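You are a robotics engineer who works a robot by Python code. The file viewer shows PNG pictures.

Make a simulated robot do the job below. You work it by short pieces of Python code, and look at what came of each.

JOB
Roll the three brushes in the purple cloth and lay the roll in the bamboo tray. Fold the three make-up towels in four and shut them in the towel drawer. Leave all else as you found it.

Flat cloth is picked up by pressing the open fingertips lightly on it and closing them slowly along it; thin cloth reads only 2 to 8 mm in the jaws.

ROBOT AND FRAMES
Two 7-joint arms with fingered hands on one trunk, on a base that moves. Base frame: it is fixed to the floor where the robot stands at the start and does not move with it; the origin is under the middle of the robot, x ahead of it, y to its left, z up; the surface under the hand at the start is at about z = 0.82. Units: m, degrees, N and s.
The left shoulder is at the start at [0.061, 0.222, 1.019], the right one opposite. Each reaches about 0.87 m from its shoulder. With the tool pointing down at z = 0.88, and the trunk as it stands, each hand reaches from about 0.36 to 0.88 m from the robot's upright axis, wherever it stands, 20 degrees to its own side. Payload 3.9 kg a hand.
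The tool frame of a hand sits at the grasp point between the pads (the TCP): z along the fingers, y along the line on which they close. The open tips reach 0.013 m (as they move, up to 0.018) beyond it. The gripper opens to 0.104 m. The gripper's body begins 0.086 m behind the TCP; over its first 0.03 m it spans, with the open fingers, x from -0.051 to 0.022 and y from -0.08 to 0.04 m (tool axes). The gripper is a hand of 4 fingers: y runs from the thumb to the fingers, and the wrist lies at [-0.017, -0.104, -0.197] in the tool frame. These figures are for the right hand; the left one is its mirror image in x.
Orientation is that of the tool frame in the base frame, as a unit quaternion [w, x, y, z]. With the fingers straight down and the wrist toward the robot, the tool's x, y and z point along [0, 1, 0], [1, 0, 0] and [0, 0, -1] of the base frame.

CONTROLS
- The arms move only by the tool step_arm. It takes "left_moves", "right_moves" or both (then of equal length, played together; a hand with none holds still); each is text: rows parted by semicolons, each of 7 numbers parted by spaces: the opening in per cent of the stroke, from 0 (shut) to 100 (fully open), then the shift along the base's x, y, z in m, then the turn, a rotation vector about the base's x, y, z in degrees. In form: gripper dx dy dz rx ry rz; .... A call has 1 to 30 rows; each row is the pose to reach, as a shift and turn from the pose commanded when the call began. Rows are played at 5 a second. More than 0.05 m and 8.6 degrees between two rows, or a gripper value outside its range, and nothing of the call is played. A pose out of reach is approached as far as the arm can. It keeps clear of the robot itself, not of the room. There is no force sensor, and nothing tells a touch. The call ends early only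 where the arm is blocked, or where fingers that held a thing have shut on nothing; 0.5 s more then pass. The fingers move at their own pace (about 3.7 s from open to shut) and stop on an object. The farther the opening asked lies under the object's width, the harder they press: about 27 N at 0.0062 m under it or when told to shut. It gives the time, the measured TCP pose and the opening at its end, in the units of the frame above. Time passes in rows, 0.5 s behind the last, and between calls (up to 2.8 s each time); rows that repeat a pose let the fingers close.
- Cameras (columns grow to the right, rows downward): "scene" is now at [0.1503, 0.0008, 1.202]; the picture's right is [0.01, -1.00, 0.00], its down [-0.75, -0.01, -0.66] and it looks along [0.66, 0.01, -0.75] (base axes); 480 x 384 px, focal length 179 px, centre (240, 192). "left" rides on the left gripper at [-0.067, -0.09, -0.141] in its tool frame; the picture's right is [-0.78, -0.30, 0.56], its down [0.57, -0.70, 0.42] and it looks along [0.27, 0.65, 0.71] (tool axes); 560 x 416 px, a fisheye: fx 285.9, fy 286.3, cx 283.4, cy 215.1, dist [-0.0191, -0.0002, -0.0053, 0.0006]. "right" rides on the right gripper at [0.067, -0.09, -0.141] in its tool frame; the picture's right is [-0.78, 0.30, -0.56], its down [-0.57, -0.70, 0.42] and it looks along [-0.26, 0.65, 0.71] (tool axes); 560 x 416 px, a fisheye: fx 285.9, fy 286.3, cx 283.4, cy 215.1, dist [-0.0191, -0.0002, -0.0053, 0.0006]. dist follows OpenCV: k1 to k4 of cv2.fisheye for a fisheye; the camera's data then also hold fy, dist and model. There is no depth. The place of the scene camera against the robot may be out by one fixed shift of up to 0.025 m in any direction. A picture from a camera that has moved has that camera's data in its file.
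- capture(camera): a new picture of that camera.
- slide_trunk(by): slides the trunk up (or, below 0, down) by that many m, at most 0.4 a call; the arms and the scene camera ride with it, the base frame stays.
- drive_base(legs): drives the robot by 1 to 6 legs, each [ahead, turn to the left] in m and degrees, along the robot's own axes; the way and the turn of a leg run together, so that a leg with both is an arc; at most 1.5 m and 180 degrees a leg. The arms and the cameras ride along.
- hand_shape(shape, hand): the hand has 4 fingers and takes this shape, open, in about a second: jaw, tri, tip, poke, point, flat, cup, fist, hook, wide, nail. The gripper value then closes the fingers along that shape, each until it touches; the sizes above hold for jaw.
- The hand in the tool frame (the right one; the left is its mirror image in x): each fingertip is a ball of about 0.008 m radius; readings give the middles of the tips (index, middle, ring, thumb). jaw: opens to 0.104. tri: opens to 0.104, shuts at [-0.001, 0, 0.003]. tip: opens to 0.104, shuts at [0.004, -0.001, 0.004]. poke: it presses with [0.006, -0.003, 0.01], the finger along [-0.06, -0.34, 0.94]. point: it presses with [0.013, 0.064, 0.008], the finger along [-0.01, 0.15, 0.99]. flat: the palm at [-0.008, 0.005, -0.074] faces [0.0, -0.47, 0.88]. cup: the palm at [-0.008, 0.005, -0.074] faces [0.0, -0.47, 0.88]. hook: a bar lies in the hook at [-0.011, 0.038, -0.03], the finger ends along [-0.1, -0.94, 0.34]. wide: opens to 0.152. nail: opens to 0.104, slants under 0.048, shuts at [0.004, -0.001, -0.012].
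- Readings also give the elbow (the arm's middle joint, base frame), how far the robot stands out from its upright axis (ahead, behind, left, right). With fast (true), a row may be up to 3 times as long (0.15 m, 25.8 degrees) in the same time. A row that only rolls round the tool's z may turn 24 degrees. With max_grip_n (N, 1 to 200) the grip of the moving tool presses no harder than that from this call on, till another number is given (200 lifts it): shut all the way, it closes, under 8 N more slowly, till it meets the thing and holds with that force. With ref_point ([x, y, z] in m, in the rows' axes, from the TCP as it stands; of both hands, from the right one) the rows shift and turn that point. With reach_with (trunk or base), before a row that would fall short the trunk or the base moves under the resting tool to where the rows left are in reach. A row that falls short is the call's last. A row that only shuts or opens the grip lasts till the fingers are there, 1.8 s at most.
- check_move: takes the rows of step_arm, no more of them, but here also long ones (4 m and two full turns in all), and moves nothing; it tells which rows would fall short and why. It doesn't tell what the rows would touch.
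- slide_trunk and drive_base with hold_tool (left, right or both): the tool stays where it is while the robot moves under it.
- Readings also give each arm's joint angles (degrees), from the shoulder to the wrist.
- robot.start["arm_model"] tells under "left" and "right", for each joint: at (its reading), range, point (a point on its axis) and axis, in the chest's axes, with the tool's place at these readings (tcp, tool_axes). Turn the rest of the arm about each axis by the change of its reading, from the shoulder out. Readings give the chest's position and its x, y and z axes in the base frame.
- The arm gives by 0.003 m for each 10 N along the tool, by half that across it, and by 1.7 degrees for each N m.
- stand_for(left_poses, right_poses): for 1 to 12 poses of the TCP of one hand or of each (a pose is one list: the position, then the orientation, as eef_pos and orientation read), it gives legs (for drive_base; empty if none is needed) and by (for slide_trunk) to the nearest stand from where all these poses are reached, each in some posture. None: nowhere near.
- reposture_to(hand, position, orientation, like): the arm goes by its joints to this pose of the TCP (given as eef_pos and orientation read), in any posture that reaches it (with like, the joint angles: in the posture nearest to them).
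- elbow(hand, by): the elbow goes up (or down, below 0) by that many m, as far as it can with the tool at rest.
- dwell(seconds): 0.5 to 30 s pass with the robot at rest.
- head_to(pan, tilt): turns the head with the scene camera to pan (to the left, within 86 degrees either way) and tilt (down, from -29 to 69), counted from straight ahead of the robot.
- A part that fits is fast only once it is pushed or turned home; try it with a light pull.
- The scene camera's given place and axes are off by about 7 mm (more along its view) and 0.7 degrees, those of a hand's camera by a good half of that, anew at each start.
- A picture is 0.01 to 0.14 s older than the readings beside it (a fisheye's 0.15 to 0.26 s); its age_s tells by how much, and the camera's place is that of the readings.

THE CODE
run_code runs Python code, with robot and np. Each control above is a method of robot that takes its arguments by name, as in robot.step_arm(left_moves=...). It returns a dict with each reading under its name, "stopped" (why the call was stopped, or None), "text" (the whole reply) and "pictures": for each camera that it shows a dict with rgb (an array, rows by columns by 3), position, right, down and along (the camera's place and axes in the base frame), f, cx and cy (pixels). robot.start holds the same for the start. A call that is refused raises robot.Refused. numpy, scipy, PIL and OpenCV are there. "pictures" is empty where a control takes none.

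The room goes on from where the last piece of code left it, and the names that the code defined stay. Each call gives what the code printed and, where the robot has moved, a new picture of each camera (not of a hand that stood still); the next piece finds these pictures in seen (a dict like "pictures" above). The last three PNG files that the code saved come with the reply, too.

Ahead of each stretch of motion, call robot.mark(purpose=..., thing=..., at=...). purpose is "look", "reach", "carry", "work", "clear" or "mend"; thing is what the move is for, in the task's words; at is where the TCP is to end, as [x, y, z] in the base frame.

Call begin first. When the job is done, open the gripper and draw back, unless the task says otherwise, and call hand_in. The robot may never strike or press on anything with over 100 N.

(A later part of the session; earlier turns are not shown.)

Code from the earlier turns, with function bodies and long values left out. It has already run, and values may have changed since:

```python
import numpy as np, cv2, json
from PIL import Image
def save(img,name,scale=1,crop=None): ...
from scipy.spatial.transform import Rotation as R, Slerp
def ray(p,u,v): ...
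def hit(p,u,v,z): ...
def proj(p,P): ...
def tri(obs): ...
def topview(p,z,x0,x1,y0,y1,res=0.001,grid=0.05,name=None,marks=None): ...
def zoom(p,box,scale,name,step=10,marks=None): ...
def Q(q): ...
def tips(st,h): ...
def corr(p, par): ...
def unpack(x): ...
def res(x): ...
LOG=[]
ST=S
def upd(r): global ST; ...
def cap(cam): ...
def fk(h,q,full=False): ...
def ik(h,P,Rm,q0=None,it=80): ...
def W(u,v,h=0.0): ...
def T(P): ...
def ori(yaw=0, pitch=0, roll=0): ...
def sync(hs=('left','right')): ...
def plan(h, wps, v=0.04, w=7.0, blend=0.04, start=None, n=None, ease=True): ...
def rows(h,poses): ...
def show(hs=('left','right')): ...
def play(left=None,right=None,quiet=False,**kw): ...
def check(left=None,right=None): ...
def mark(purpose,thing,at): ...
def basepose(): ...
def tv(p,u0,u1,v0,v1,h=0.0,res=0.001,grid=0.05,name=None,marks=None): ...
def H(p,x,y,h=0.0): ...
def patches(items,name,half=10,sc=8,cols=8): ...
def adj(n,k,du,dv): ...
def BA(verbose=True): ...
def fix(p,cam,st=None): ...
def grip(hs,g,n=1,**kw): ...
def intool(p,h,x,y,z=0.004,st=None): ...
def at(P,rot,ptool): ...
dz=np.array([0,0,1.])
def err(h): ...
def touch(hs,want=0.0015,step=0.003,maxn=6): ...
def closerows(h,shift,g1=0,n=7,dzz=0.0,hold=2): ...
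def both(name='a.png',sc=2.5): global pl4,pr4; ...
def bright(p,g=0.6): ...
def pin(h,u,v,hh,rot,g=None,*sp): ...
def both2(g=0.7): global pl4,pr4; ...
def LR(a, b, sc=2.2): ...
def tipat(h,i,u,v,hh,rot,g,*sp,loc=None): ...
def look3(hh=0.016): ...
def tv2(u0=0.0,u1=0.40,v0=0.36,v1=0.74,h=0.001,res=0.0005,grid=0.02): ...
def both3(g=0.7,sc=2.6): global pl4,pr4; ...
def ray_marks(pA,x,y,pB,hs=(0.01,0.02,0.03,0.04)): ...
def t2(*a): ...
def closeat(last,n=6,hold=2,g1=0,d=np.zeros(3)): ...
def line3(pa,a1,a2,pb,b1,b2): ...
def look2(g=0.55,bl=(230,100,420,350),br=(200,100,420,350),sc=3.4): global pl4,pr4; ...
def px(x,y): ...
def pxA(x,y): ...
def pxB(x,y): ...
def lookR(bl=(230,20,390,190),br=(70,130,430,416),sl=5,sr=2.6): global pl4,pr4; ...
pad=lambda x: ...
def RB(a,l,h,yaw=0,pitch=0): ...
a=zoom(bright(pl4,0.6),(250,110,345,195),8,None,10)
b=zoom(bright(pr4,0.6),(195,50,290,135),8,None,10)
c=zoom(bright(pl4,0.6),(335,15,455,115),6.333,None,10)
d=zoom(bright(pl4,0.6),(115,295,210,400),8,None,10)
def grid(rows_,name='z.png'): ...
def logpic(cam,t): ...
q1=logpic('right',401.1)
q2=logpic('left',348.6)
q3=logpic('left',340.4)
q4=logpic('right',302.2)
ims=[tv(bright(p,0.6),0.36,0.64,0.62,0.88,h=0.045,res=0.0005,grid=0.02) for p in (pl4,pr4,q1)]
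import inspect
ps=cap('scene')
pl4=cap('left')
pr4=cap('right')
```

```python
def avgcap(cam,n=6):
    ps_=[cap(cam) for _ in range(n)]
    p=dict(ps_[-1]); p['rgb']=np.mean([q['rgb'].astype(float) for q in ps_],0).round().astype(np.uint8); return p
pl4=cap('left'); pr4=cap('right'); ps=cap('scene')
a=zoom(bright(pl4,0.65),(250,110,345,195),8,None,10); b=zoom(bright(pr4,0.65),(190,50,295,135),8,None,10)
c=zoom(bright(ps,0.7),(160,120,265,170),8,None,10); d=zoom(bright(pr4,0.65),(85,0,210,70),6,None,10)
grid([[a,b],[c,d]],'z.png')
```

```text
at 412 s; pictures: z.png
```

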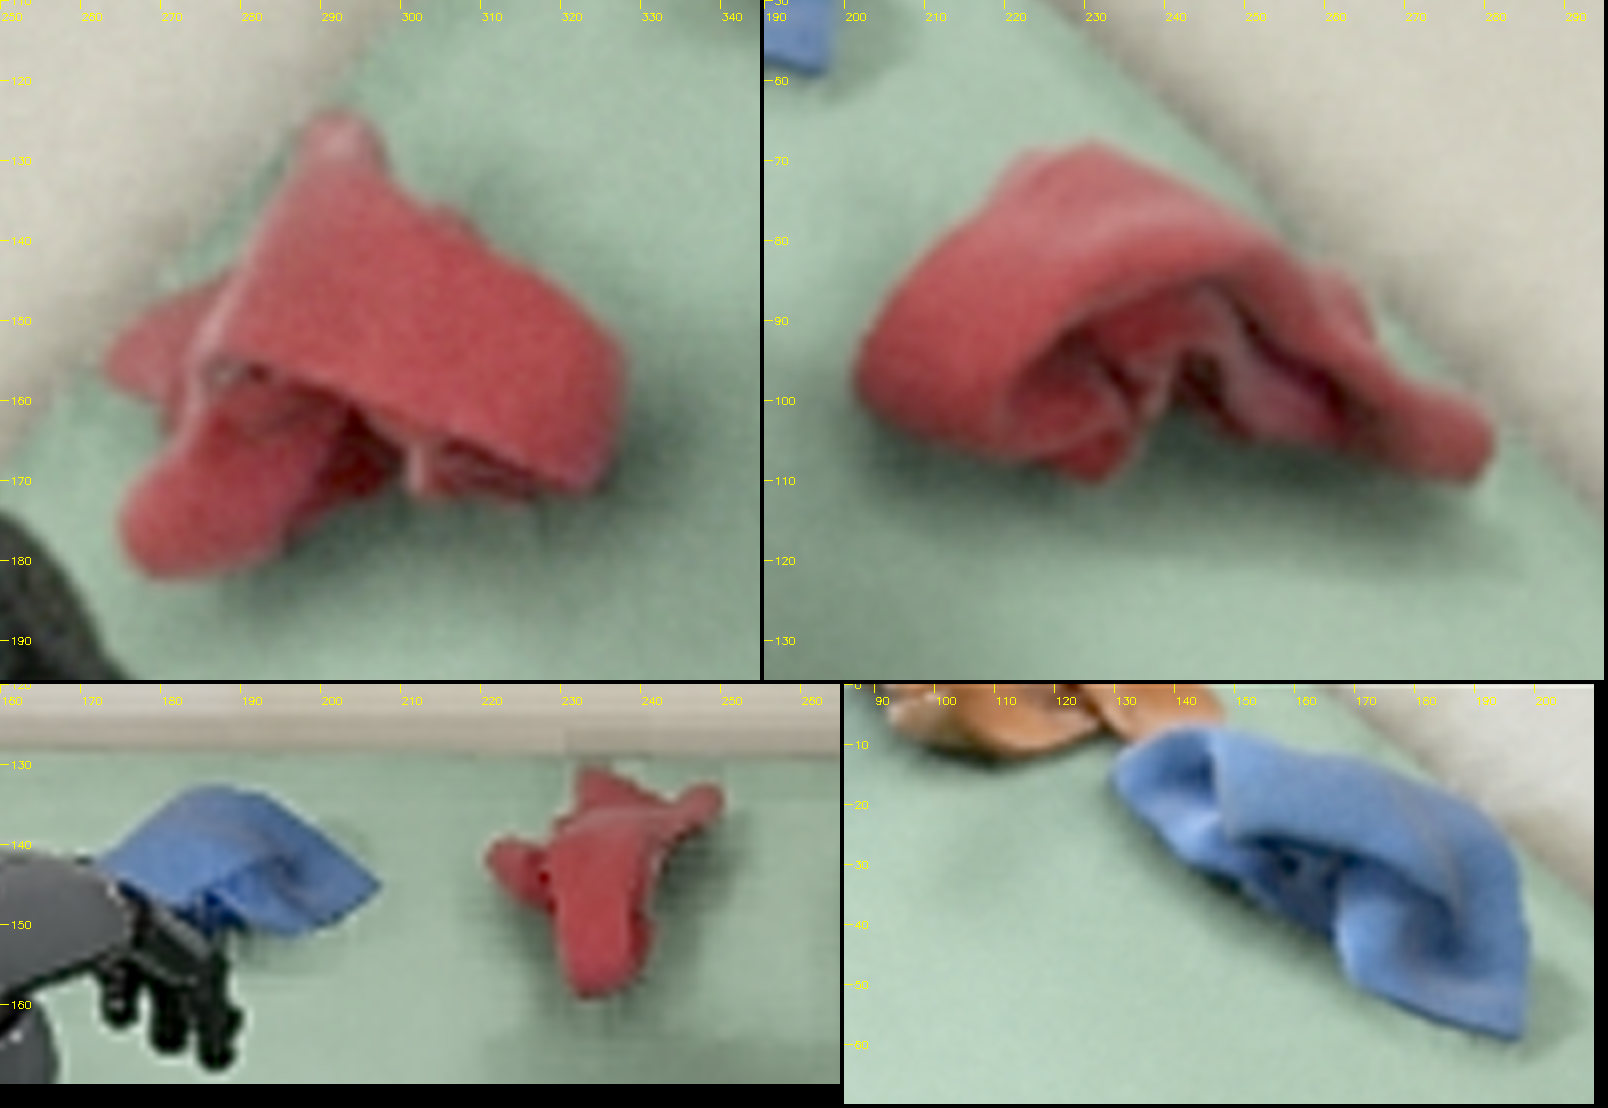

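```python
print(t2((pl4,277,153),(pr4,224,69),(ps,229.5,138)))
print(t2((pl4,277,153),(pr4,224,69)))
print(t2((pl4,292,126),(pr4,277,104),(ps,248,135)))
rot=ori(10,14)
tgt=W(0.462,0.765,0.115)
L=plan('left',[(tgt,rot,50)],v=0.045)
check(left=L)
mark('reach','red make-up towel',W(0.475,0.76,0.04))
play(left=L)
pl4=cap('left'); pr4=cap('right'); ps=cap('scene')
a=zoom(bright(pl4,0.65),(200,120,420,360),4,None,20); b=zoom(bright(pr4,0.65),(170,0,320,135),5.5,None,10)
grid([[a,b]],'z.png')
```

```text
(array([0.4662, 0.7712, 0.0619]), array([[-0.2, -1.6],
       [ 3.9, -0.7],
       [-1.3,  1.9]]))
(array([0.461, 0.774, 0.06 ]), array([[ 0.8,  0.7],
       [ 0.7, -0.7]]))
(array([0.5622, 0.6831, 0.0297]), array([[-0.1, -0.5],
       [-2.3,  1. ],
       [ 0.3, -0.9]]))
check: every row is in reach
left fingertips at the last pose, as now bent (base frame): [[0.998, 0.493, 0.938], [0.999, 0.514, 0.938], [0.999, 0.536, 0.943], [0.933, 0.502, 0.923]]
left uvh [0.4613 0.7651 0.115 ] err mm [-0.7  0.1  0. ] deg 0.2 gap 0.0508 q [62.4, 18.8, -51.7, 63.6, 13.9, -67.6, 65.4] elbow [0.032 0.959 0.232]
    tips [[-0.0102, 0.0334, 0.0038], [0.0114, 0.0336, 0.0045], [0.0338, 0.034, 0.0002], [0.0009, -0.0349, 0.0037]]  tip h mm [119.3 118.7 123.  103. ]
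t 413.9 chest [-0.319  0.716  0.339] 1.1579
at 414 s; pictures: scene, left, z.png
```

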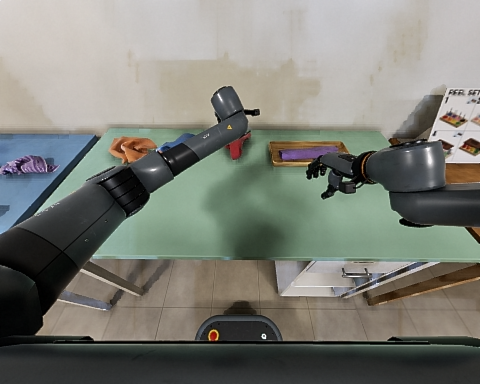

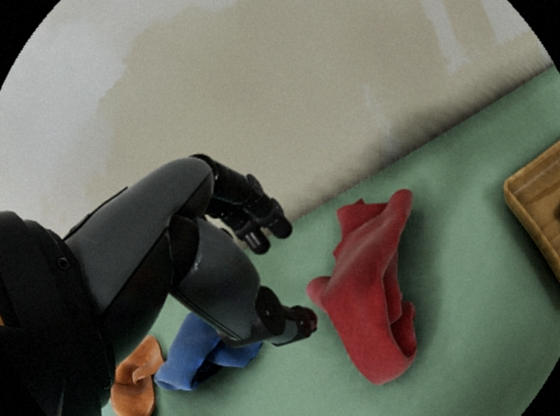

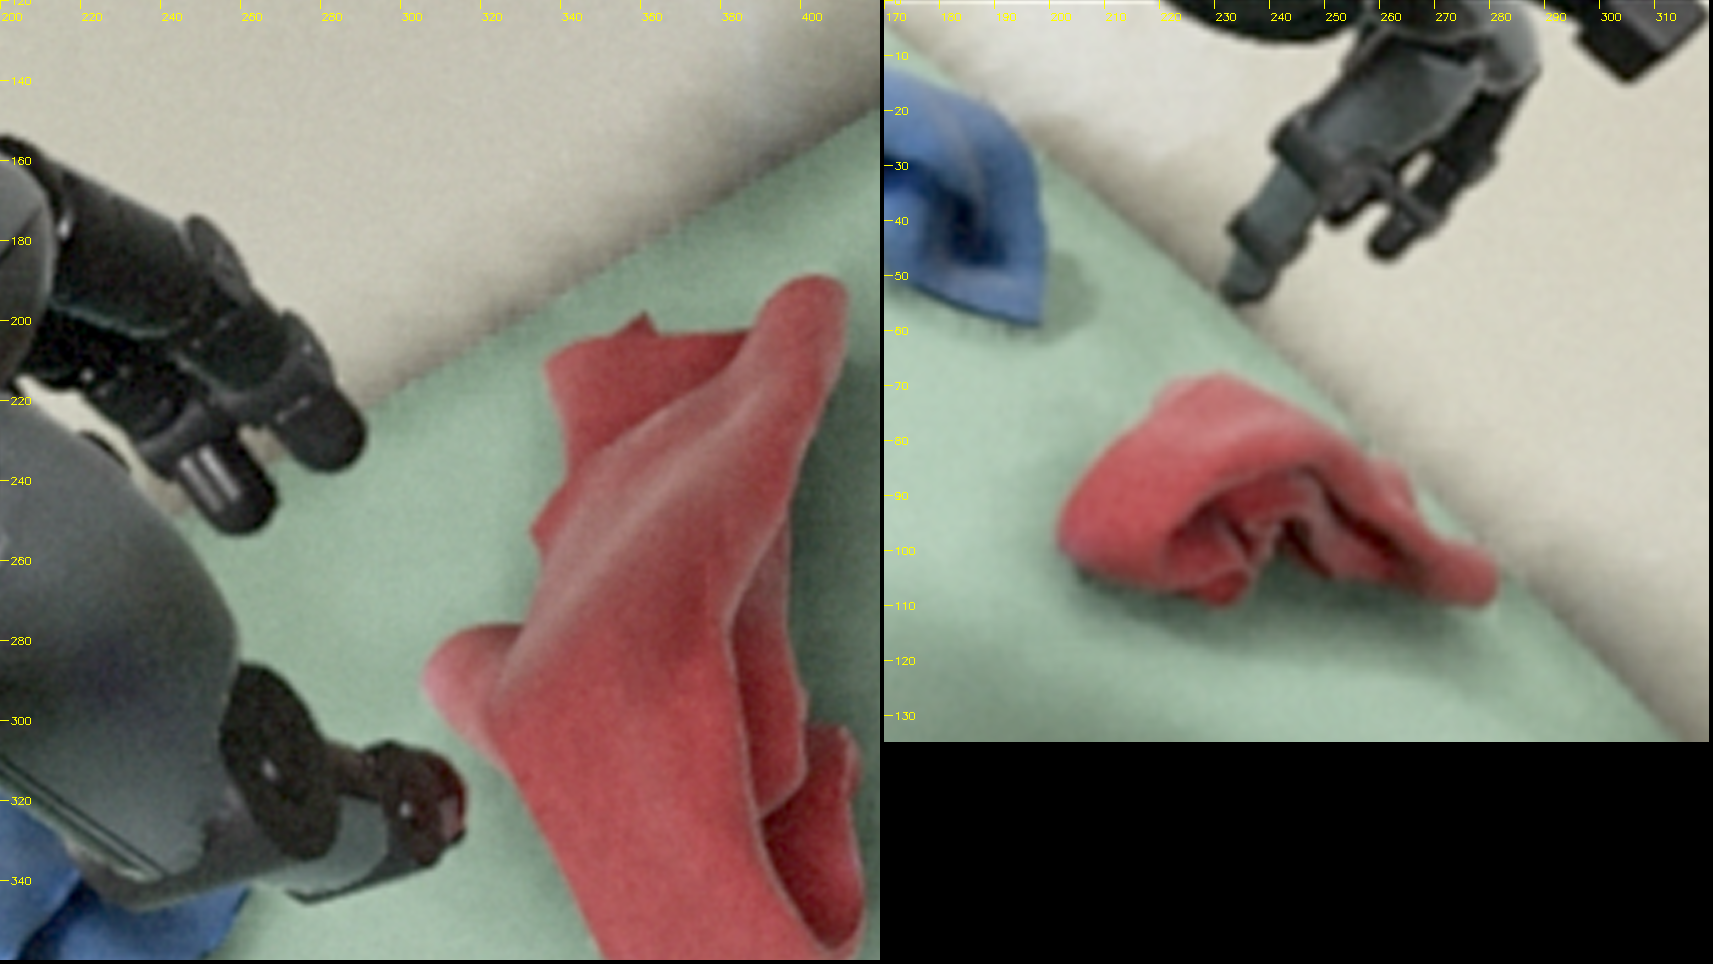

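```python
plA=[x for x in LOG if x[0]=='left'][-2][1]; plA=fix(plA,'left') if 'fixed' not in plA else plA
print(T(plA['position']),T(pl4['position']))
print('far corner',t2((pl4,336,210),(plA,263,155)))
print('apex',t2((pl4,323,296),(plA,277,153)))
print('rlobe',t2((pl4,404,192),(plA,292,126)))
for h in (0,0.01,0.02): print(h,H(pl4,336,210,h).round(3),H(pl4,361,199,h).round(3),H(pl4,333,253,h).round(3),H(pl4,410,302,h).round(3))
p=avgcap('left',4)
zoom(bright(p,0.6),(295,175,430,395),5.5,'z.png',10)
```

```text
[0.0431 0.8849 0.2617] [0.3527 0.6746 0.2332]
far corner (array([0.6113, 0.7604, 0.0126]), array([[-0.4, -0.2],
       [ 0.2,  0. ]]))
apex (array([0.4743, 0.7704, 0.0553]), array([[-0.4, -0.2],
       [ 0.2,  0. ]]))
rlobe (array([0.5724, 0.6779, 0.0227]), array([[-1.7, -0.6],
       [ 0.9, -0.1]]))
0 [ 0.625  0.765 -0.   ] [ 0.62   0.729 -0.   ] [ 0.561  0.78  -0.   ] [ 0.466  0.713 -0.   ]
0.01 [0.614 0.761 0.01 ] [0.609 0.726 0.01 ] [0.553 0.775 0.01 ] [0.461 0.711 0.01 ]
0.02 [0.602 0.757 0.02 ] [0.597 0.724 0.02 ] [0.544 0.771 0.02 ] [0.457 0.71  0.02 ]
at 414 s; pictures: z.png
```

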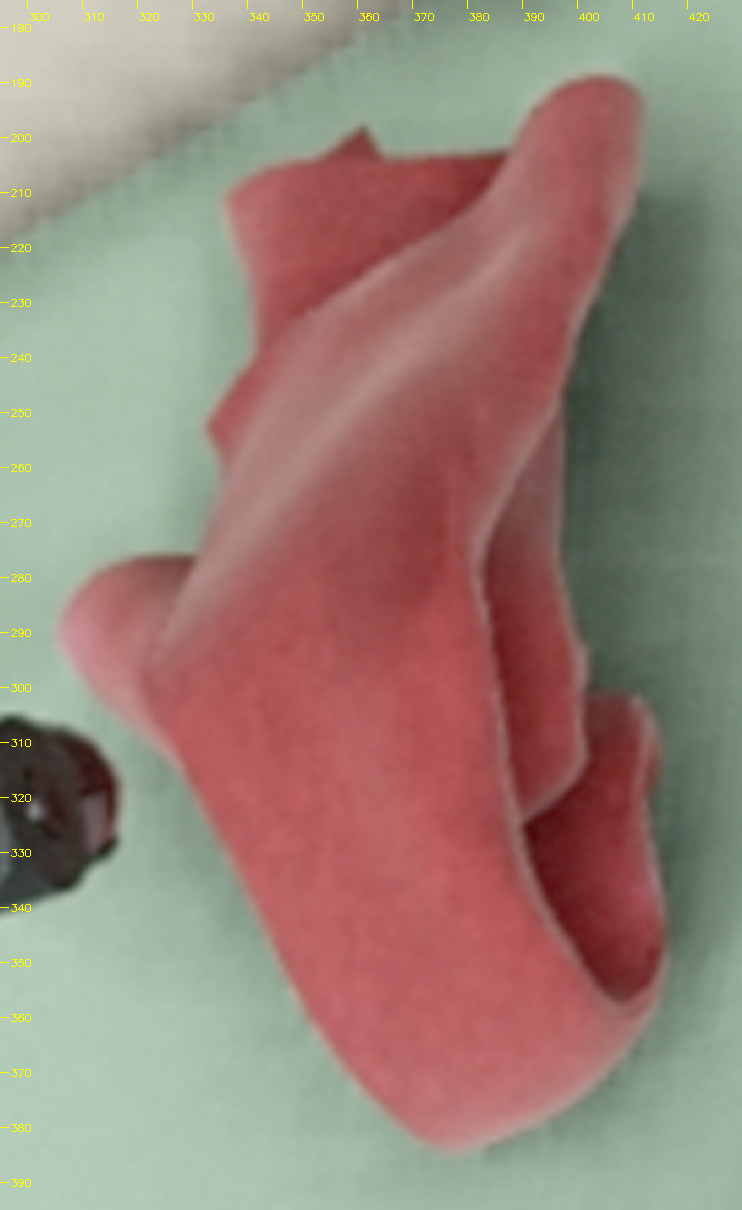

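```python
rot=ori(26,9)
L=plan('left',[(W(0.484,0.759,0.075),rot,50),(W(0.484,0.759,0.039),rot,50,0.02)],v=0.04)
L+=closeat(L[-1],n=8,hold=2)
mark('reach','red make-up towel',L[-1][0])
play(left=L,max_grip_n=20)
pl4=cap('left'); pr4=cap('right')
a=zoom(bright(pl4,0.65),(200,120,460,410),3.4,None,20); b=zoom(bright(pr4,0.65),(170,0,320,135),5.5,None,10)
grid([[a,b]],'z.png')
```

```text
left uvh [0.4839 0.7592 0.0396] err mm [-0.1  0.2  0.6] deg 0.2 gap 0.0107 q [80.4, -0.5, -93.0, 18.3, 52.9, -54.9, 81.9] elbow [0.032 0.839 0.276]
    tips [[-0.0082, 0.0134, 0.0043], [0.0111, 0.014, 0.0035], [0.0306, 0.0102, 0.0001], [-0.0012, -0.0051, -0.0007]]  tip h mm [37.4 38.3 41.1 39.5]
t 418.6 chest [-0.319  0.716  0.338] 1.1572
at 419 s; pictures: scene, left, z.png
```

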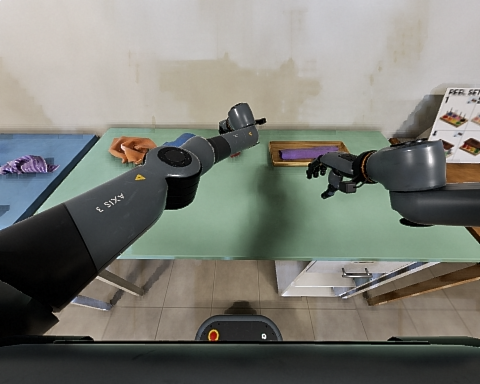

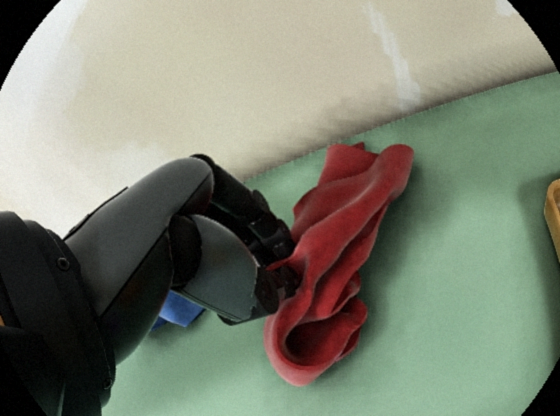

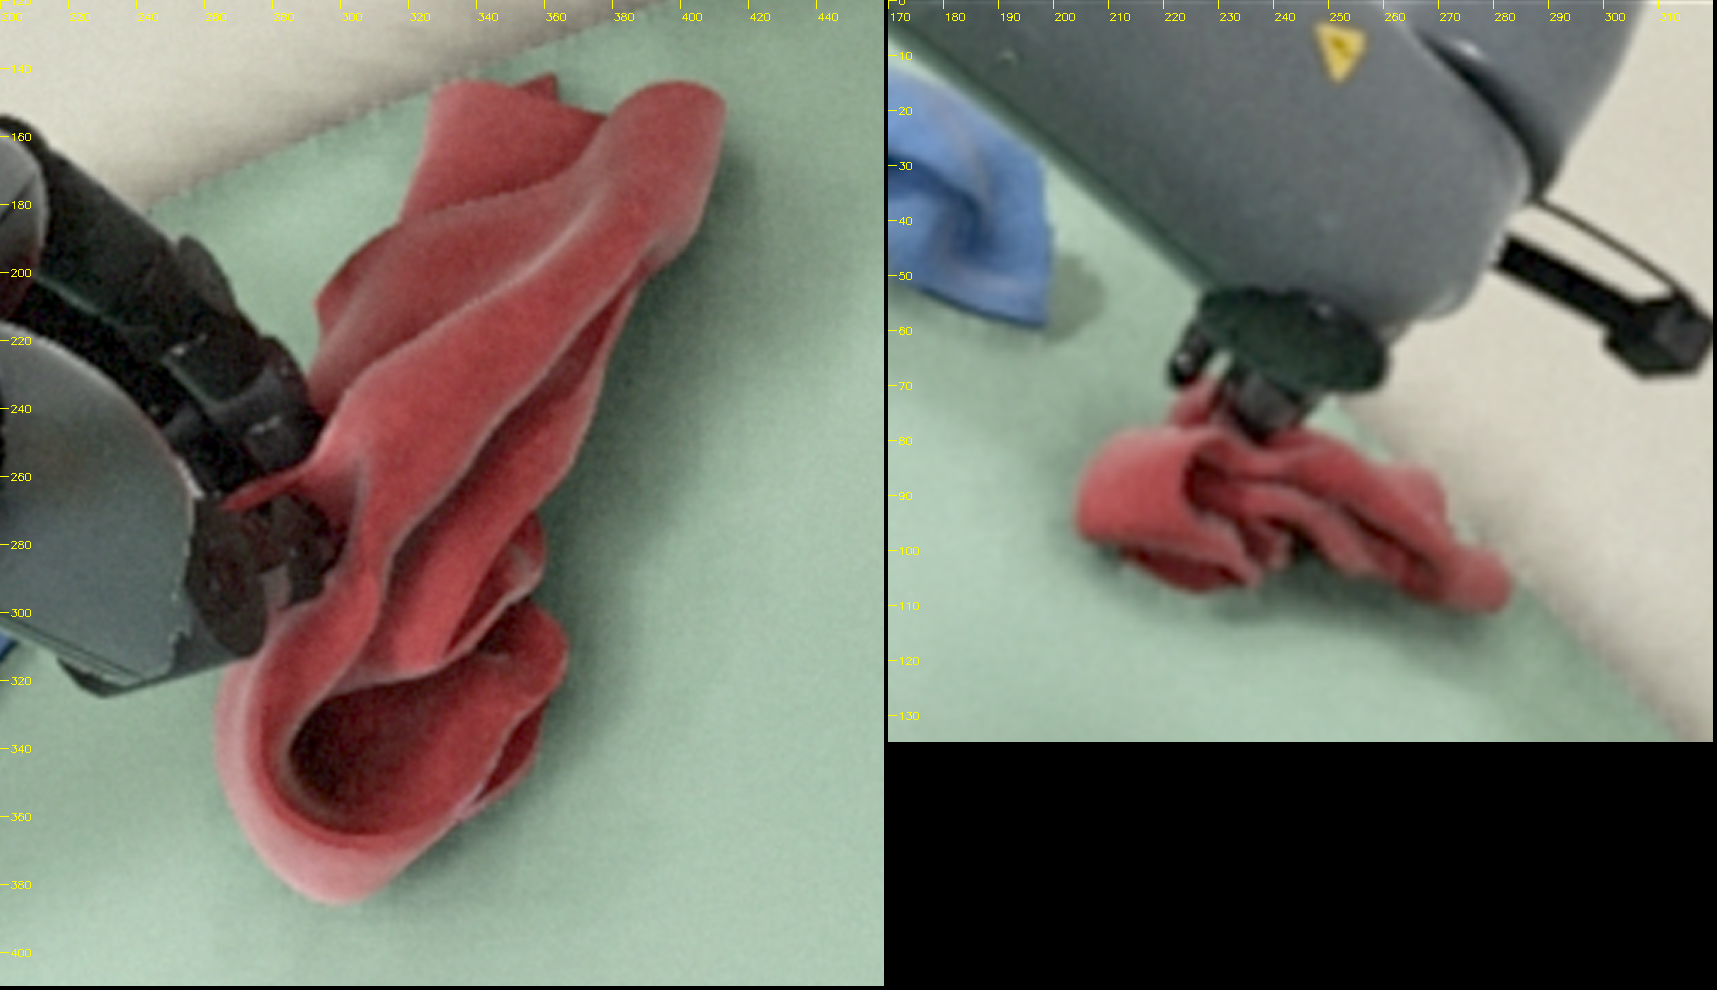

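```python
L=plan('left',[(W(0.45,0.76,0.16),ori(10,18,-8),0),(W(0.30,0.76,0.42),ori(-10,25,-50),0)],v=0.04)
r=check(left=L)
if 'every row' in r['text']:
    mark('carry','red make-up towel',L[-1][0])
    play(left=L)
ps=cap('scene'); pl4=cap('left'); pr4=cap('right')
zoom(ps,(120,0,360,220),4.5,'z.png',20)
```

```text
check: every row is in reach
left fingertips at the last pose, as now bent (base frame): [[0.816, 0.516, 1.246], [0.821, 0.529, 1.233], [0.821, 0.543, 1.219], [0.8, 0.524, 1.239]]
left uvh [0.2997 0.7599 0.4201] err mm [-0.3 -0.1  0.1] deg 0.1 gap 0.0065 q [56.1, 57.1, -29.3, 120.7, 49.3, -57.4, 91.7] elbow [-0.03   1.137  0.297]
    tips [[-0.0082, 0.0132, 0.0047], [0.0115, 0.0118, 0.0035], [0.0298, 0.0056, 0.0004], [-0.002, -0.0043, 0.0005]]  tip h mm [427.3 412.5 398.6 420.2]
t 421.7 chest [-0.319  0.716  0.339] 1.1584
at 424 s; pictures: scene, left, z.png
```

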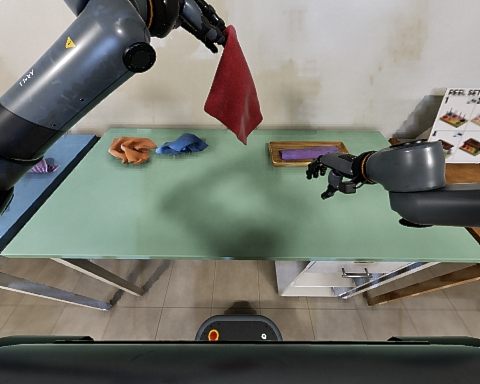

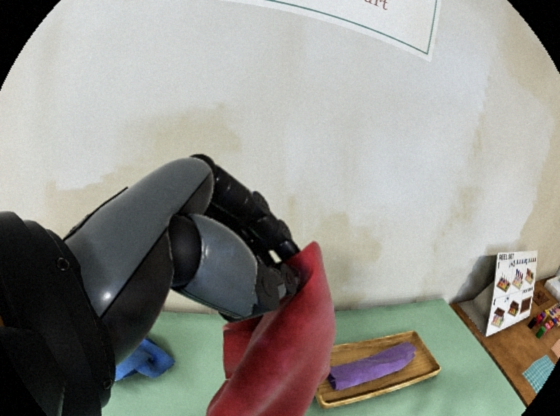

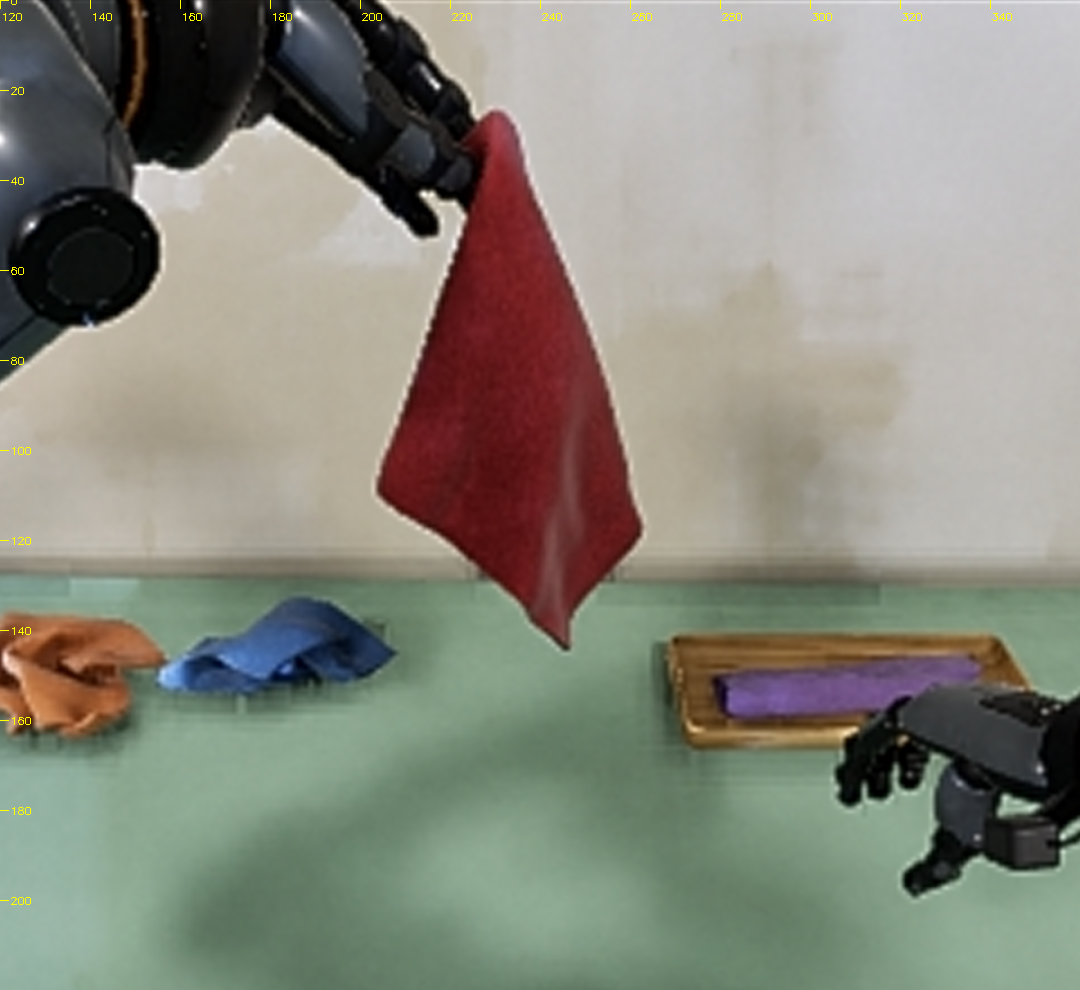

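```python
ps=cap('scene'); pl4=cap('left'); pr4=cap('right')
save(np.hstack([bright(pl4,0.7)['rgb'],bright(pr4,0.7)['rgb']]),'a.png',1.6)
zoom(bright(pl4,0.6),(190,220,370,416),5,'z.png',20)
def onu(p,x,y,u):
    a=H(p,x,y,0.0) if False else None
    o=T(p['position']); d=T(np.array(p['position'])+ray(p,x,y))-o
    return o+d*(u-o[0])/d[0]
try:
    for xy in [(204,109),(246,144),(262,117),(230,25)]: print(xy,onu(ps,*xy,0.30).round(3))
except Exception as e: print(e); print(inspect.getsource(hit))
```

```text
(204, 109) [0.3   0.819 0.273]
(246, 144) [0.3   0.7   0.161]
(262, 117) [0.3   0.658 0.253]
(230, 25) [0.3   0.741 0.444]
at 426 s; pictures: a.png, z.png
```

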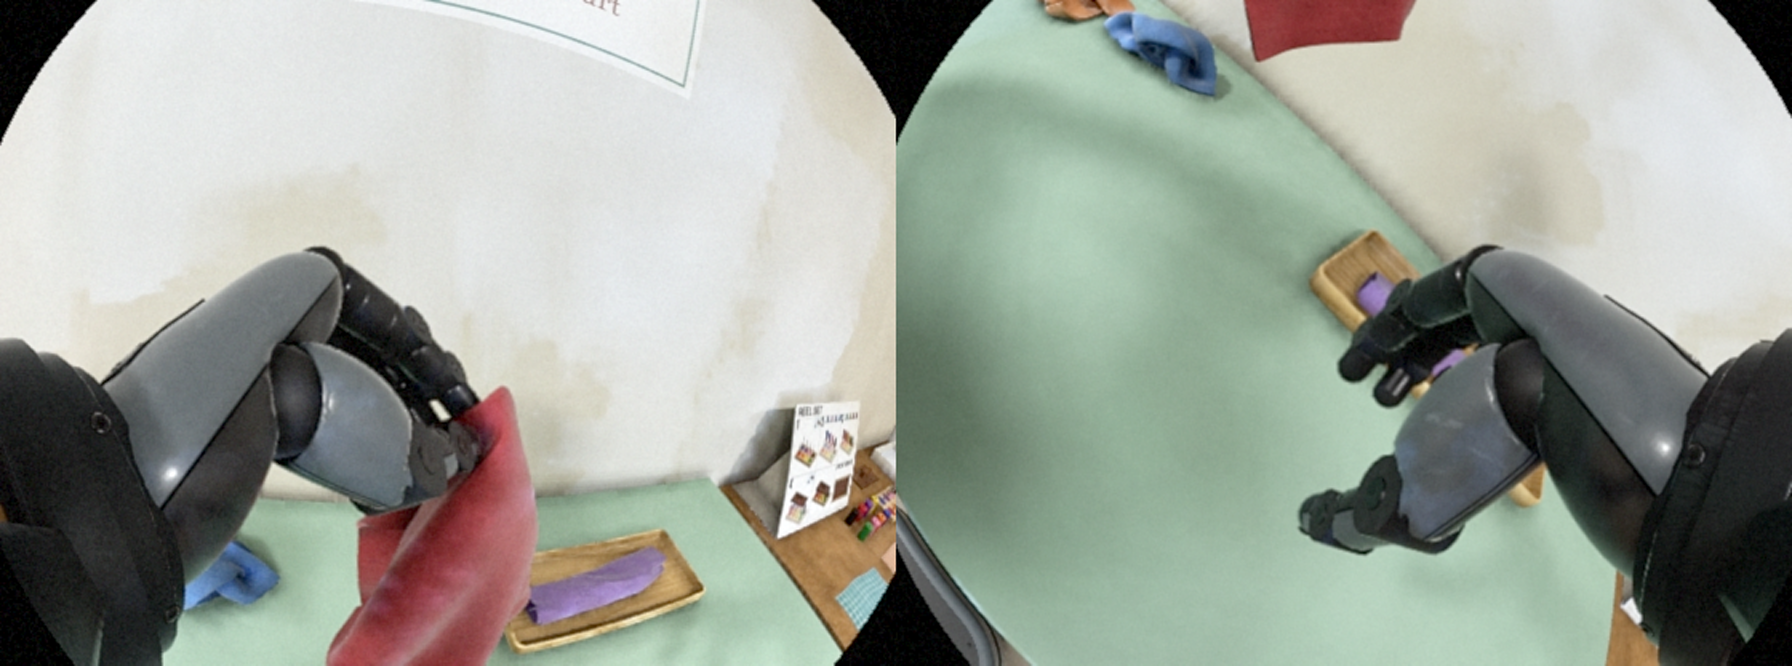

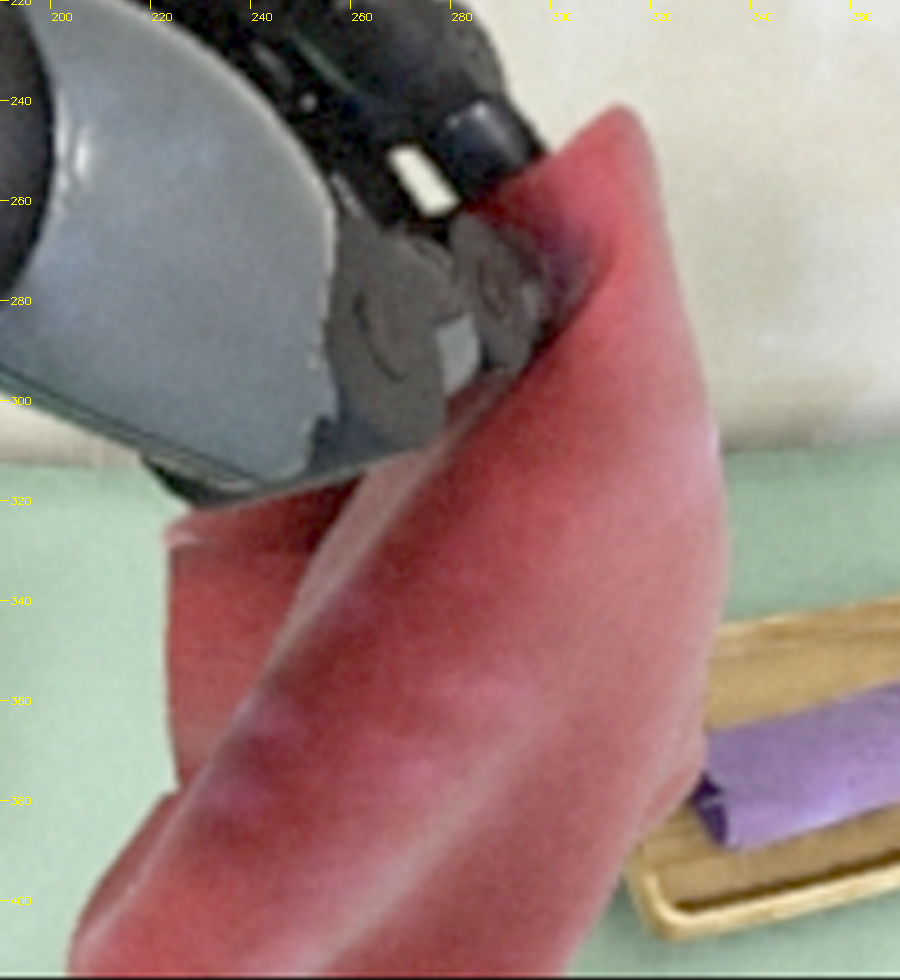

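```python
a=zoom(bright(pr4,0.6),(200,0,345,60),8,None,10); b=zoom(bright(ps,0.55),(190,15,280,155),7,None,10)
grid([[a],[b]],'z.png')
print(t2((ps,246,144),(pr4,226,38)))
print(t2((ps,262,117),(pr4,315,24)))
```

```text
(array([0.2887, 0.7001, 0.1702]), array([[ 0.1, -0.2],
       [-0.5,  0.2]]))
(array([0.3405, 0.6514, 0.2336]), array([[ 0.6, -0.7],
       [-2.4,  0.2]]))
at 426 s; pictures: z.png
```

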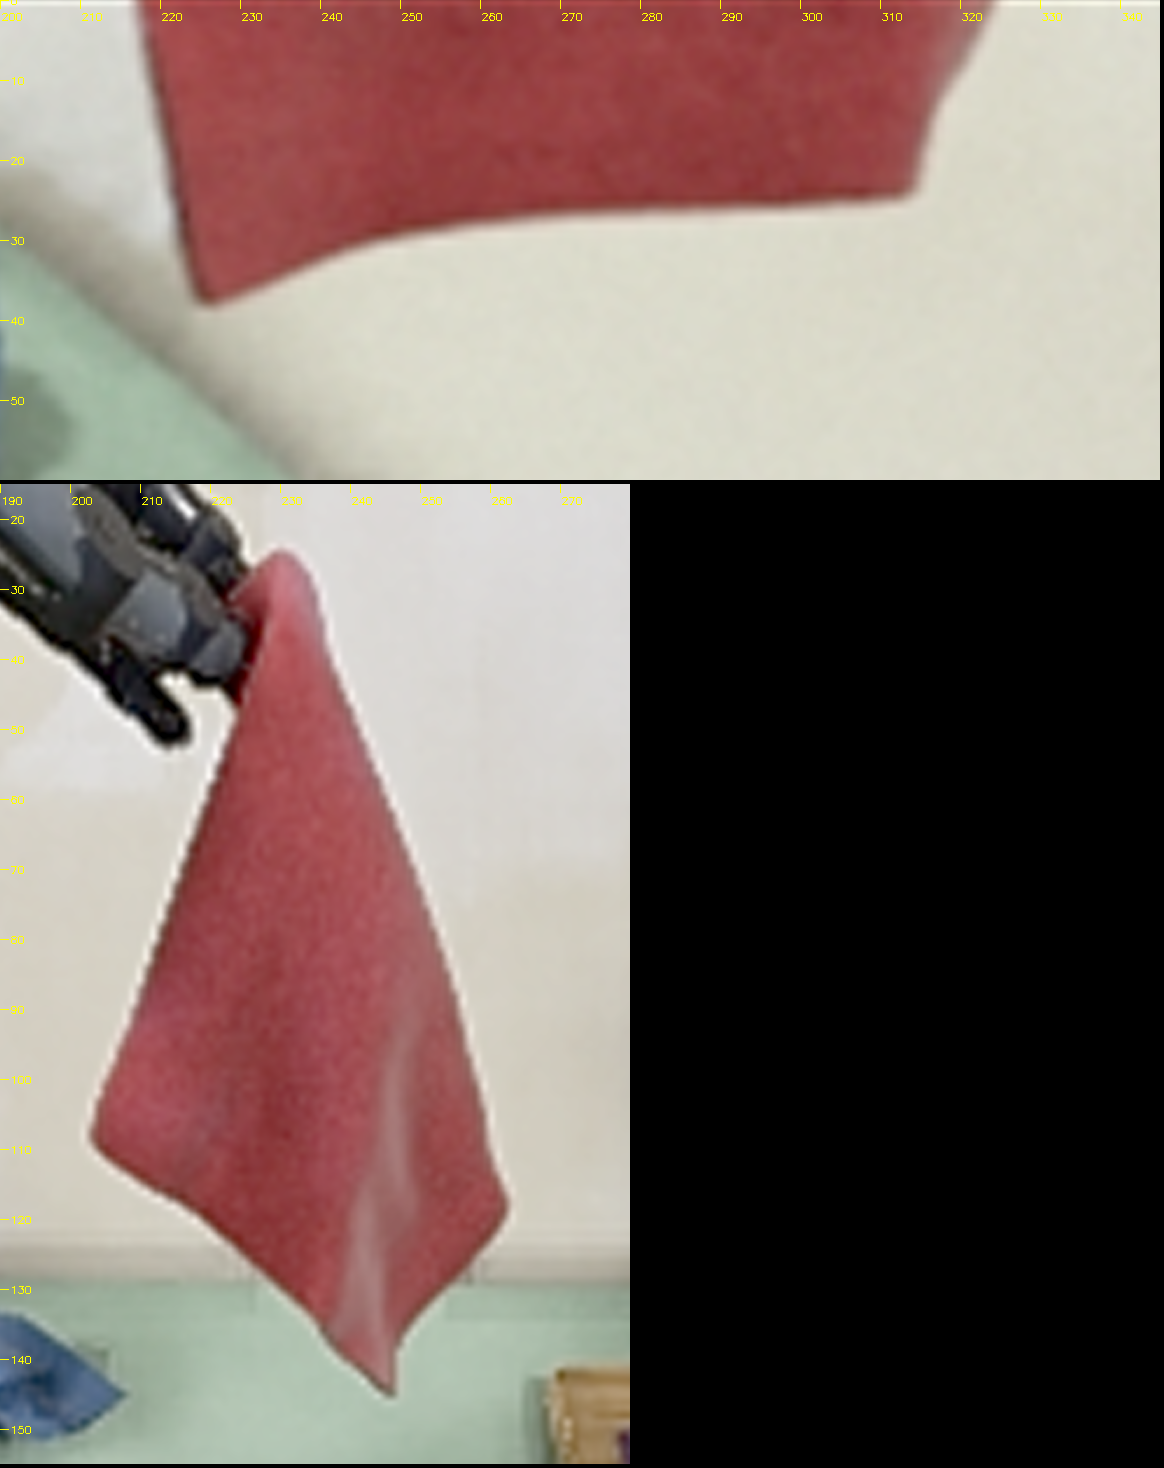

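```python
mark('carry','red make-up towel',W(0.30,0.76,0.49))
r=upd(robot.slide_trunk(by=0.07)); sync(); show()
C1=np.array([0.2887,0.7001,0.1702+0.07])
rot=ori(18,0,95)
pre=W(*C1)+dz*0.016-rot.apply([0,0,1])*0.075
Rr=plan('right',[(pre,rot,60)],v=0.04)
r=check(right=Rr)
print(json.dumps(robot.start['arm_model']['right']) if 'json' in globals() else robot.start['arm_model']['right'])
```

```text
left uvh [0.3002 0.7595 0.489 ] err mm [0. 0. 0.] deg 0.0 gap 0.0065 q [56.0, 57.1, -29.4, 120.7, 49.2, -57.3, 91.8] elbow [-0.03   1.137  0.367]
    tips [[-0.0082, 0.0132, 0.0047], [0.0115, 0.0118, 0.0035], [0.0298, 0.0056, 0.0004], [-0.002, -0.0043, 0.0005]]  tip h mm [496.1 481.4 467.5 489.1]
right uvh [0.1534 0.4996 0.2104] err mm [0. 0. 0.] deg 0.0 gap 0.0517 q [-14.2, 125.7, -6.2, 143.7, 28.2, -25.5, 92.1] elbow [-0.2    0.254  0.567]
    tips [[0.0103, 0.0332, 0.0044], [-0.0115, 0.0327, 0.0034], [-0.0316, 0.0341, 0.0001], [0.0, -0.0353, 0.0037]]  tip h mm [210.5 211.5 215.  201.9]
t 427.9 chest [-0.319  0.716  0.41 ] 1.2286
check: right hand would fall short: row 10, 11, 12, 13, 14, 15, 16 (row 10: joint 1, 2 at its end (1 is at the shoulder); short by 0.005 m and 2.0 degrees; another posture of the arm reaches the last pose; with reach_with the robot looks for a place from which the rows are in reach)
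right fingertips at the last pose, as now bent (base frame): [[0.826, 0.402, 1.079], [0.826, 0.403, 1.058], [0.827, 0.401, 1.037], [0.759, 0.392, 1.069]]
{"at": [44.46, 48.67, -30.16, 124.64, 42.15, -100.2, 56.85], "range": [[-66.0, 170.0], [-23.0, 147.0], [-147.0, 147.0], [2.0, 144.0], [-164.0, 164.0], [-115.0, 115.0], [-172.0, 172.0]], "point": [[0.0699, -0.1535, 0.0001], [0.0843, -0.2213, 0.0057], [0.1361, -0.2802, -0.0313], [0.2809, -0.4017, -0.1097], [0.3439, -0.3194, -0.0645], [0.459, -0.162, 0.075], [0.4923, -0.1619, 0.0313]], "axis": [[0.0, -0.9553, 0.2955], [-0.7137, -0.207, -0.6692], [0.5973, -0.6788, -0.4271], [0.0422, -0.5051, 0.862], [0.3194, 0.8243, 0.4674], [0.6666, -0.546, 0.5075], [0.6063, 0.0011, -0.7952]], "slides": [false, false, false, false, false, false, false], "tcp": [0.5645, -0.145, -0.1209], "tool_axes": [[-0.0015, 1.0, 0.0003], [1.0, 0.0015, 0.0057], [0.0057, 0.0003, -1.0]]}
at 429 s; pictures: scene, right, left
```

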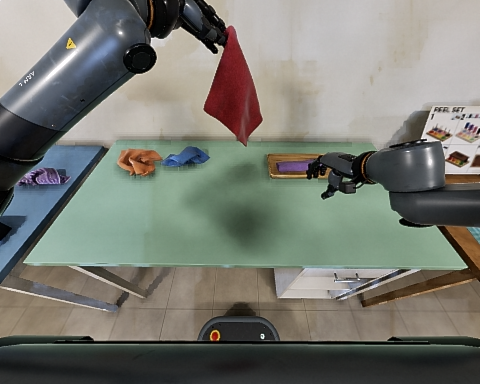

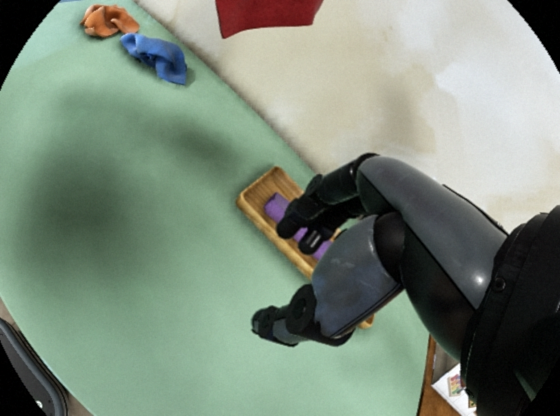

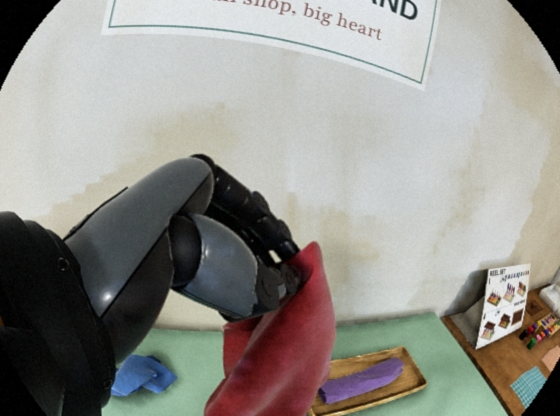

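```python
from scipy.optimize import least_squares
AM=robot.start['arm_model']
def fk(h,q):
    m=AM[h]; Rm=R.identity(); t=np.zeros(3); pts=[]
    for i in range(7):
        ax=Rm.apply(m['axis'][i]); pt=Rm.apply(m['point'][i])+t; pts.append(pt)
        Ri=R.from_rotvec(ax/np.linalg.norm(ax)*np.radians(q[i]-m['at'][i]))
        Rm=Ri*Rm; t=Ri.apply(t-pt)+pt
    C=R.from_matrix(np.array(ST['chest axes']).T); c=np.array(ST['chest position'])
    return c+C.apply(Rm.apply(m['tcp'])+t), C*Rm*R.from_matrix(np.array(m['tool_axes']).T), c+C.apply(np.array(pts))
def ik(h,P,rot,q0,eh=None):
    rg=np.array(AM[h]['range'])
    def f(q):
        p,r_,pts=fk(h,q); e=[*((p-P)*100),*((r_*rot.inv()).as_rotvec()*10)]
        if eh is not None: e.append((T(pts[3])[2]-eh)*2)
        return np.array(e+list((q-q0)*0.0005))
    s=least_squares(f,np.clip(q0,rg[:,0]+2,rg[:,1]-2),bounds=(rg[:,0]+1,rg[:,1]-1))
    p,r_,pts=fk(h,s.x); return s.x,np.linalg.norm(p-P),np.degrees((r_*rot.inv()).magnitude()),T(pts[3])
p,r_,pts=fk('right',ST['right_joint angles']); print(T(p),T(ST['right_eef_pos']),T(pts[3]))
for eh in (0.1,0.15,0.2,0.25,0.3):
    q,a,b,e=ik('right',pre,rot,np.array([30,50,-20,110,40,-50,60.]),eh); print(eh,q.round(0),round(a,4),round(b,1),e.round(3))
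```

```text
[0.1533 0.4996 0.2103] [0.1534 0.4996 0.2104] [-0.1995  0.2541  0.5668]
0.1 [ 29.   7.  16.  83.  90. -79.  25.] 0.0 0.0 [-0.074  0.467  0.173]
0.15 [ 29.   8.  16.  83.  91. -78.  25.] 0.0 0.0 [-0.074  0.464  0.173]
0.2 [ 28.  27.  -4.  82. 115. -62.  20.] 0.0 0.0 [-0.078  0.379  0.198]
0.25 [ 33.  42. -21.  79. 138. -53.  10.] 0.0 0.0 [-0.067  0.326  0.246]
0.3 [ 41.  52. -38.  76. 160. -49.  -2.] 0.0 0.0 [-0.05   0.304  0.295]
at 429 s; pictures: none, as the robot has not moved
```

```python
q1,_,_,_=ik('right',pre,rot,np.array([30,50,-20,110,40,-50,60.]),0.22); q0=np.array(ST['right_joint angles'])
ok=True
for s in np.linspace(0,1,9):
    p,r_,pts=fk('right',q0+(q1-q0)*s); print(round(s,2),T(p).round(3),T(pts[3]).round(3),T(pts[5]).round(3))
    if T(p)[1]>0.66 or T(p)[2]<0.1: ok=False
def quat(r_): x=r_.as_quat(); return [float(x[3]),float(x[0]),float(x[1]),float(x[2])]
if ok:
    mark('reach','corner of the red make-up towel',W(*C1))
    r=upd(robot.reposture_to(hand='right',position=[float(x) for x in pre],orientation=quat(rot),like=[float(x) for x in q1])); print(r['text'][:200]); sync(('right',)); show()
    ps=cap('scene'); pr4=cap('right')
    a=zoom(bright(pr4,0.6),(120,60,400,340),3.4,None,20); b=zoom(bright(ps,0.55),(190,15,330,175),6,None,10)
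    grid([[a,b]],'z.png')
```

```text
0.0 [0.153 0.5   0.21 ] [-0.199  0.254  0.567] [0.032 0.449 0.391]
0.12 [0.211 0.446 0.242] [-0.214  0.227  0.521] [0.07  0.4   0.409]
0.25 [0.247 0.4   0.254] [-0.218  0.21   0.468] [0.1   0.351 0.414]
0.38 [0.271 0.374 0.246] [-0.211  0.205  0.414] [0.125 0.308 0.401]
0.5 [0.288 0.378 0.227] [-0.195  0.211  0.36 ] [0.151 0.28  0.373]
0.62 [0.302 0.413 0.209] [-0.17   0.23   0.311] [0.179 0.274 0.333]
0.75 [0.312 0.473 0.203] [-0.14   0.261  0.269] [0.211 0.293 0.288]
0.88 [0.317 0.549 0.217] [-0.107  0.302  0.238] [0.244 0.34  0.247]
1.0 [0.312 0.629 0.25 ] [-0.074  0.352  0.217] [0.273 0.412 0.216]
Traceback (most recent call last):
  File "code143", line 9, in <module>
    r=upd(robot.reposture_to(hand='right',position=[float(x) for x in pre],orientation=quat(rot),like=[float(x) for x in q1])); print(r['text'][:200]); sync(('right',)); show()
          ~~~~~~~~~~~~~~~~~~^^^^^^^^^^^^^^^^^^^^^^^^^^^^^^^^^^^^^^^^^^^^^^^^^^^^^^^^^^^^^^^^^^^^^^^^^^^^^^^^^^^^^^^^^^^^^^^^^
Refused: it found no way there; nothing moved
at 429 s; pictures: scene
```

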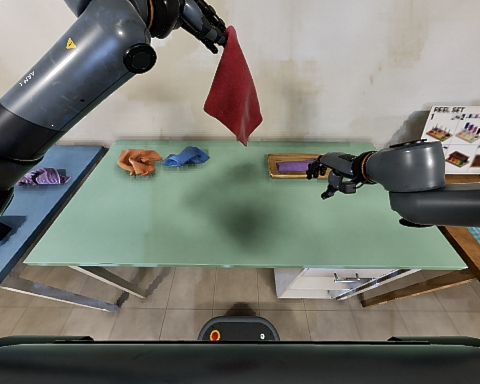

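```python
mark('reach','corner of the red make-up towel',W(*C1))
r=upd(robot.elbow(hand='right',by=-0.28)); print(r['text'][:200]); sync(('right',)); show(('right',))
Rr=plan('right',[(pre,rot,60)],v=0.04)
r=check(right=Rr)
if 'every row' in r['text']:
    play(right=Rr)
    ps=cap('scene'); pr4=cap('right')
    a=zoom(bright(pr4,0.6),(120,60,400,340),3.4,None,20); b=zoom(bright(ps,0.55),(190,15,330,175),6,None,10)
    grid([[a,b]],'z.png')
```

```text
time_s: 429.2
left_eef_pos: [0.805, 0.5242, 1.3087]
left_orientation: [0.399, 0.67, 0.585, -0.223]
left_finger_gap: 0.0065
left_shape: jaw
left_fingertips: [[-0.0082, 0.0132, 0.0047], [0.0115, 0.0118,
right uvh [0.1531 0.4997 0.2106] err mm [0. 0. 0.] deg 0.0 gap 0.0517 q [-14.1, 125.7, -6.2, 143.7, 28.1, -25.5, 92.0] elbow [-0.2    0.254  0.567]
    tips [[0.0103, 0.0332, 0.0044], [-0.0115, 0.0327, 0.0034], [-0.0316, 0.0341, 0.0001], [0.0, -0.0353, 0.0037]]  tip h mm [210.8 211.8 215.3 202.1]
t 429.2 chest [-0.319  0.716  0.41 ] 1.2286
check: right hand would fall short: row 10, 11, 12, 13, 14, 15, 16 (row 10: joint 1, 2 at its end (1 is at the shoulder); short by 0.005 m and 2.0 degrees; another posture of the arm reaches the last pose; with reach_with the robot looks for a place from which the rows are in reach)
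right fingertips at the last pose, as now bent (base frame): [[0.827, 0.402, 1.079], [0.826, 0.403, 1.058], [0.828, 0.401, 1.037], [0.759, 0.391, 1.069]]
at 429 s; pictures: scene
```

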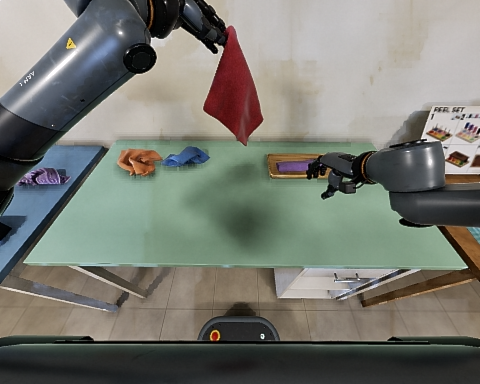

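```python
q0=np.array(ST['right_joint angles']); done=False
for s in (0.88,0.78,0.65):
    qm=q0+(q1-q0)*s; p,r_,pts=fk('right',qm)
    try:
        r=upd(robot.reposture_to(hand='right',position=[float(x) for x in p],orientation=quat(r_),like=[float(x) for x in qm])); done=True; print(s,r['text'][:100]); break
    except robot.Refused as e: print(s,e)
if done:
    sync(('right',)); show(('right',))
    Rr=plan('right',[(pre,rot,60)],v=0.04)
    r=check(right=Rr)
    if 'every row' in r['text']:
        play(right=Rr)
        ps=cap('scene'); pr4=cap('right')
        a=zoom(bright(pr4,0.6),(120,60,400,340),3.4,None,20); b=zoom(bright(ps,0.55),(190,15,330,175),6,None,10)
        grid([[a,b]],'z.png')
```

```text
0.88 time_s: 432.2
left_eef_pos: [0.8049, 0.5242, 1.3088]
left_orientation: [0.398, 0.671, 0.585, -0.222]
right uvh [0.3166 0.5523 0.2178] err mm [0. 0. 0.] deg 0.0 gap 0.0517 q [24.9, 47.4, -13.1, 88.0, 116.6, -51.9, 24.1] elbow [-0.104  0.297  0.245]
    tips [[0.0103, 0.0332, 0.0044], [-0.0115, 0.0327, 0.0034], [-0.0316, 0.0341, 0.0001], [0.0, -0.0353, 0.0037]]  tip h mm [223.9 202.8 183.5 220.6]
t 432.2 chest [-0.319  0.716  0.409] 1.2282
check: every row is in reach
right fingertips at the last pose, as now bent (base frame): [[0.827, 0.401, 1.079], [0.826, 0.403, 1.058], [0.828, 0.401, 1.037], [0.759, 0.391, 1.069]]
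right uvh [0.3113 0.6296 0.25  ] err mm [-0.5  0.5  0.3] deg 0.5 gap 0.0622 q [29.1, 34.2, -11.2, 81.4, 123.8, -57.3, 17.7] elbow [-0.076  0.352  0.217]
    tips [[0.0107, 0.0381, 0.0042], [-0.0106, 0.039, 0.0046], [-0.0324, 0.039, 0.0004], [0.0001, -0.0406, 0.0026]]  tip h mm [260.7 239.5 217.5 250.6]
t 433.9 chest [-0.319  0.716  0.409] 1.2282
at 434 s; pictures: scene, right, z.png
```

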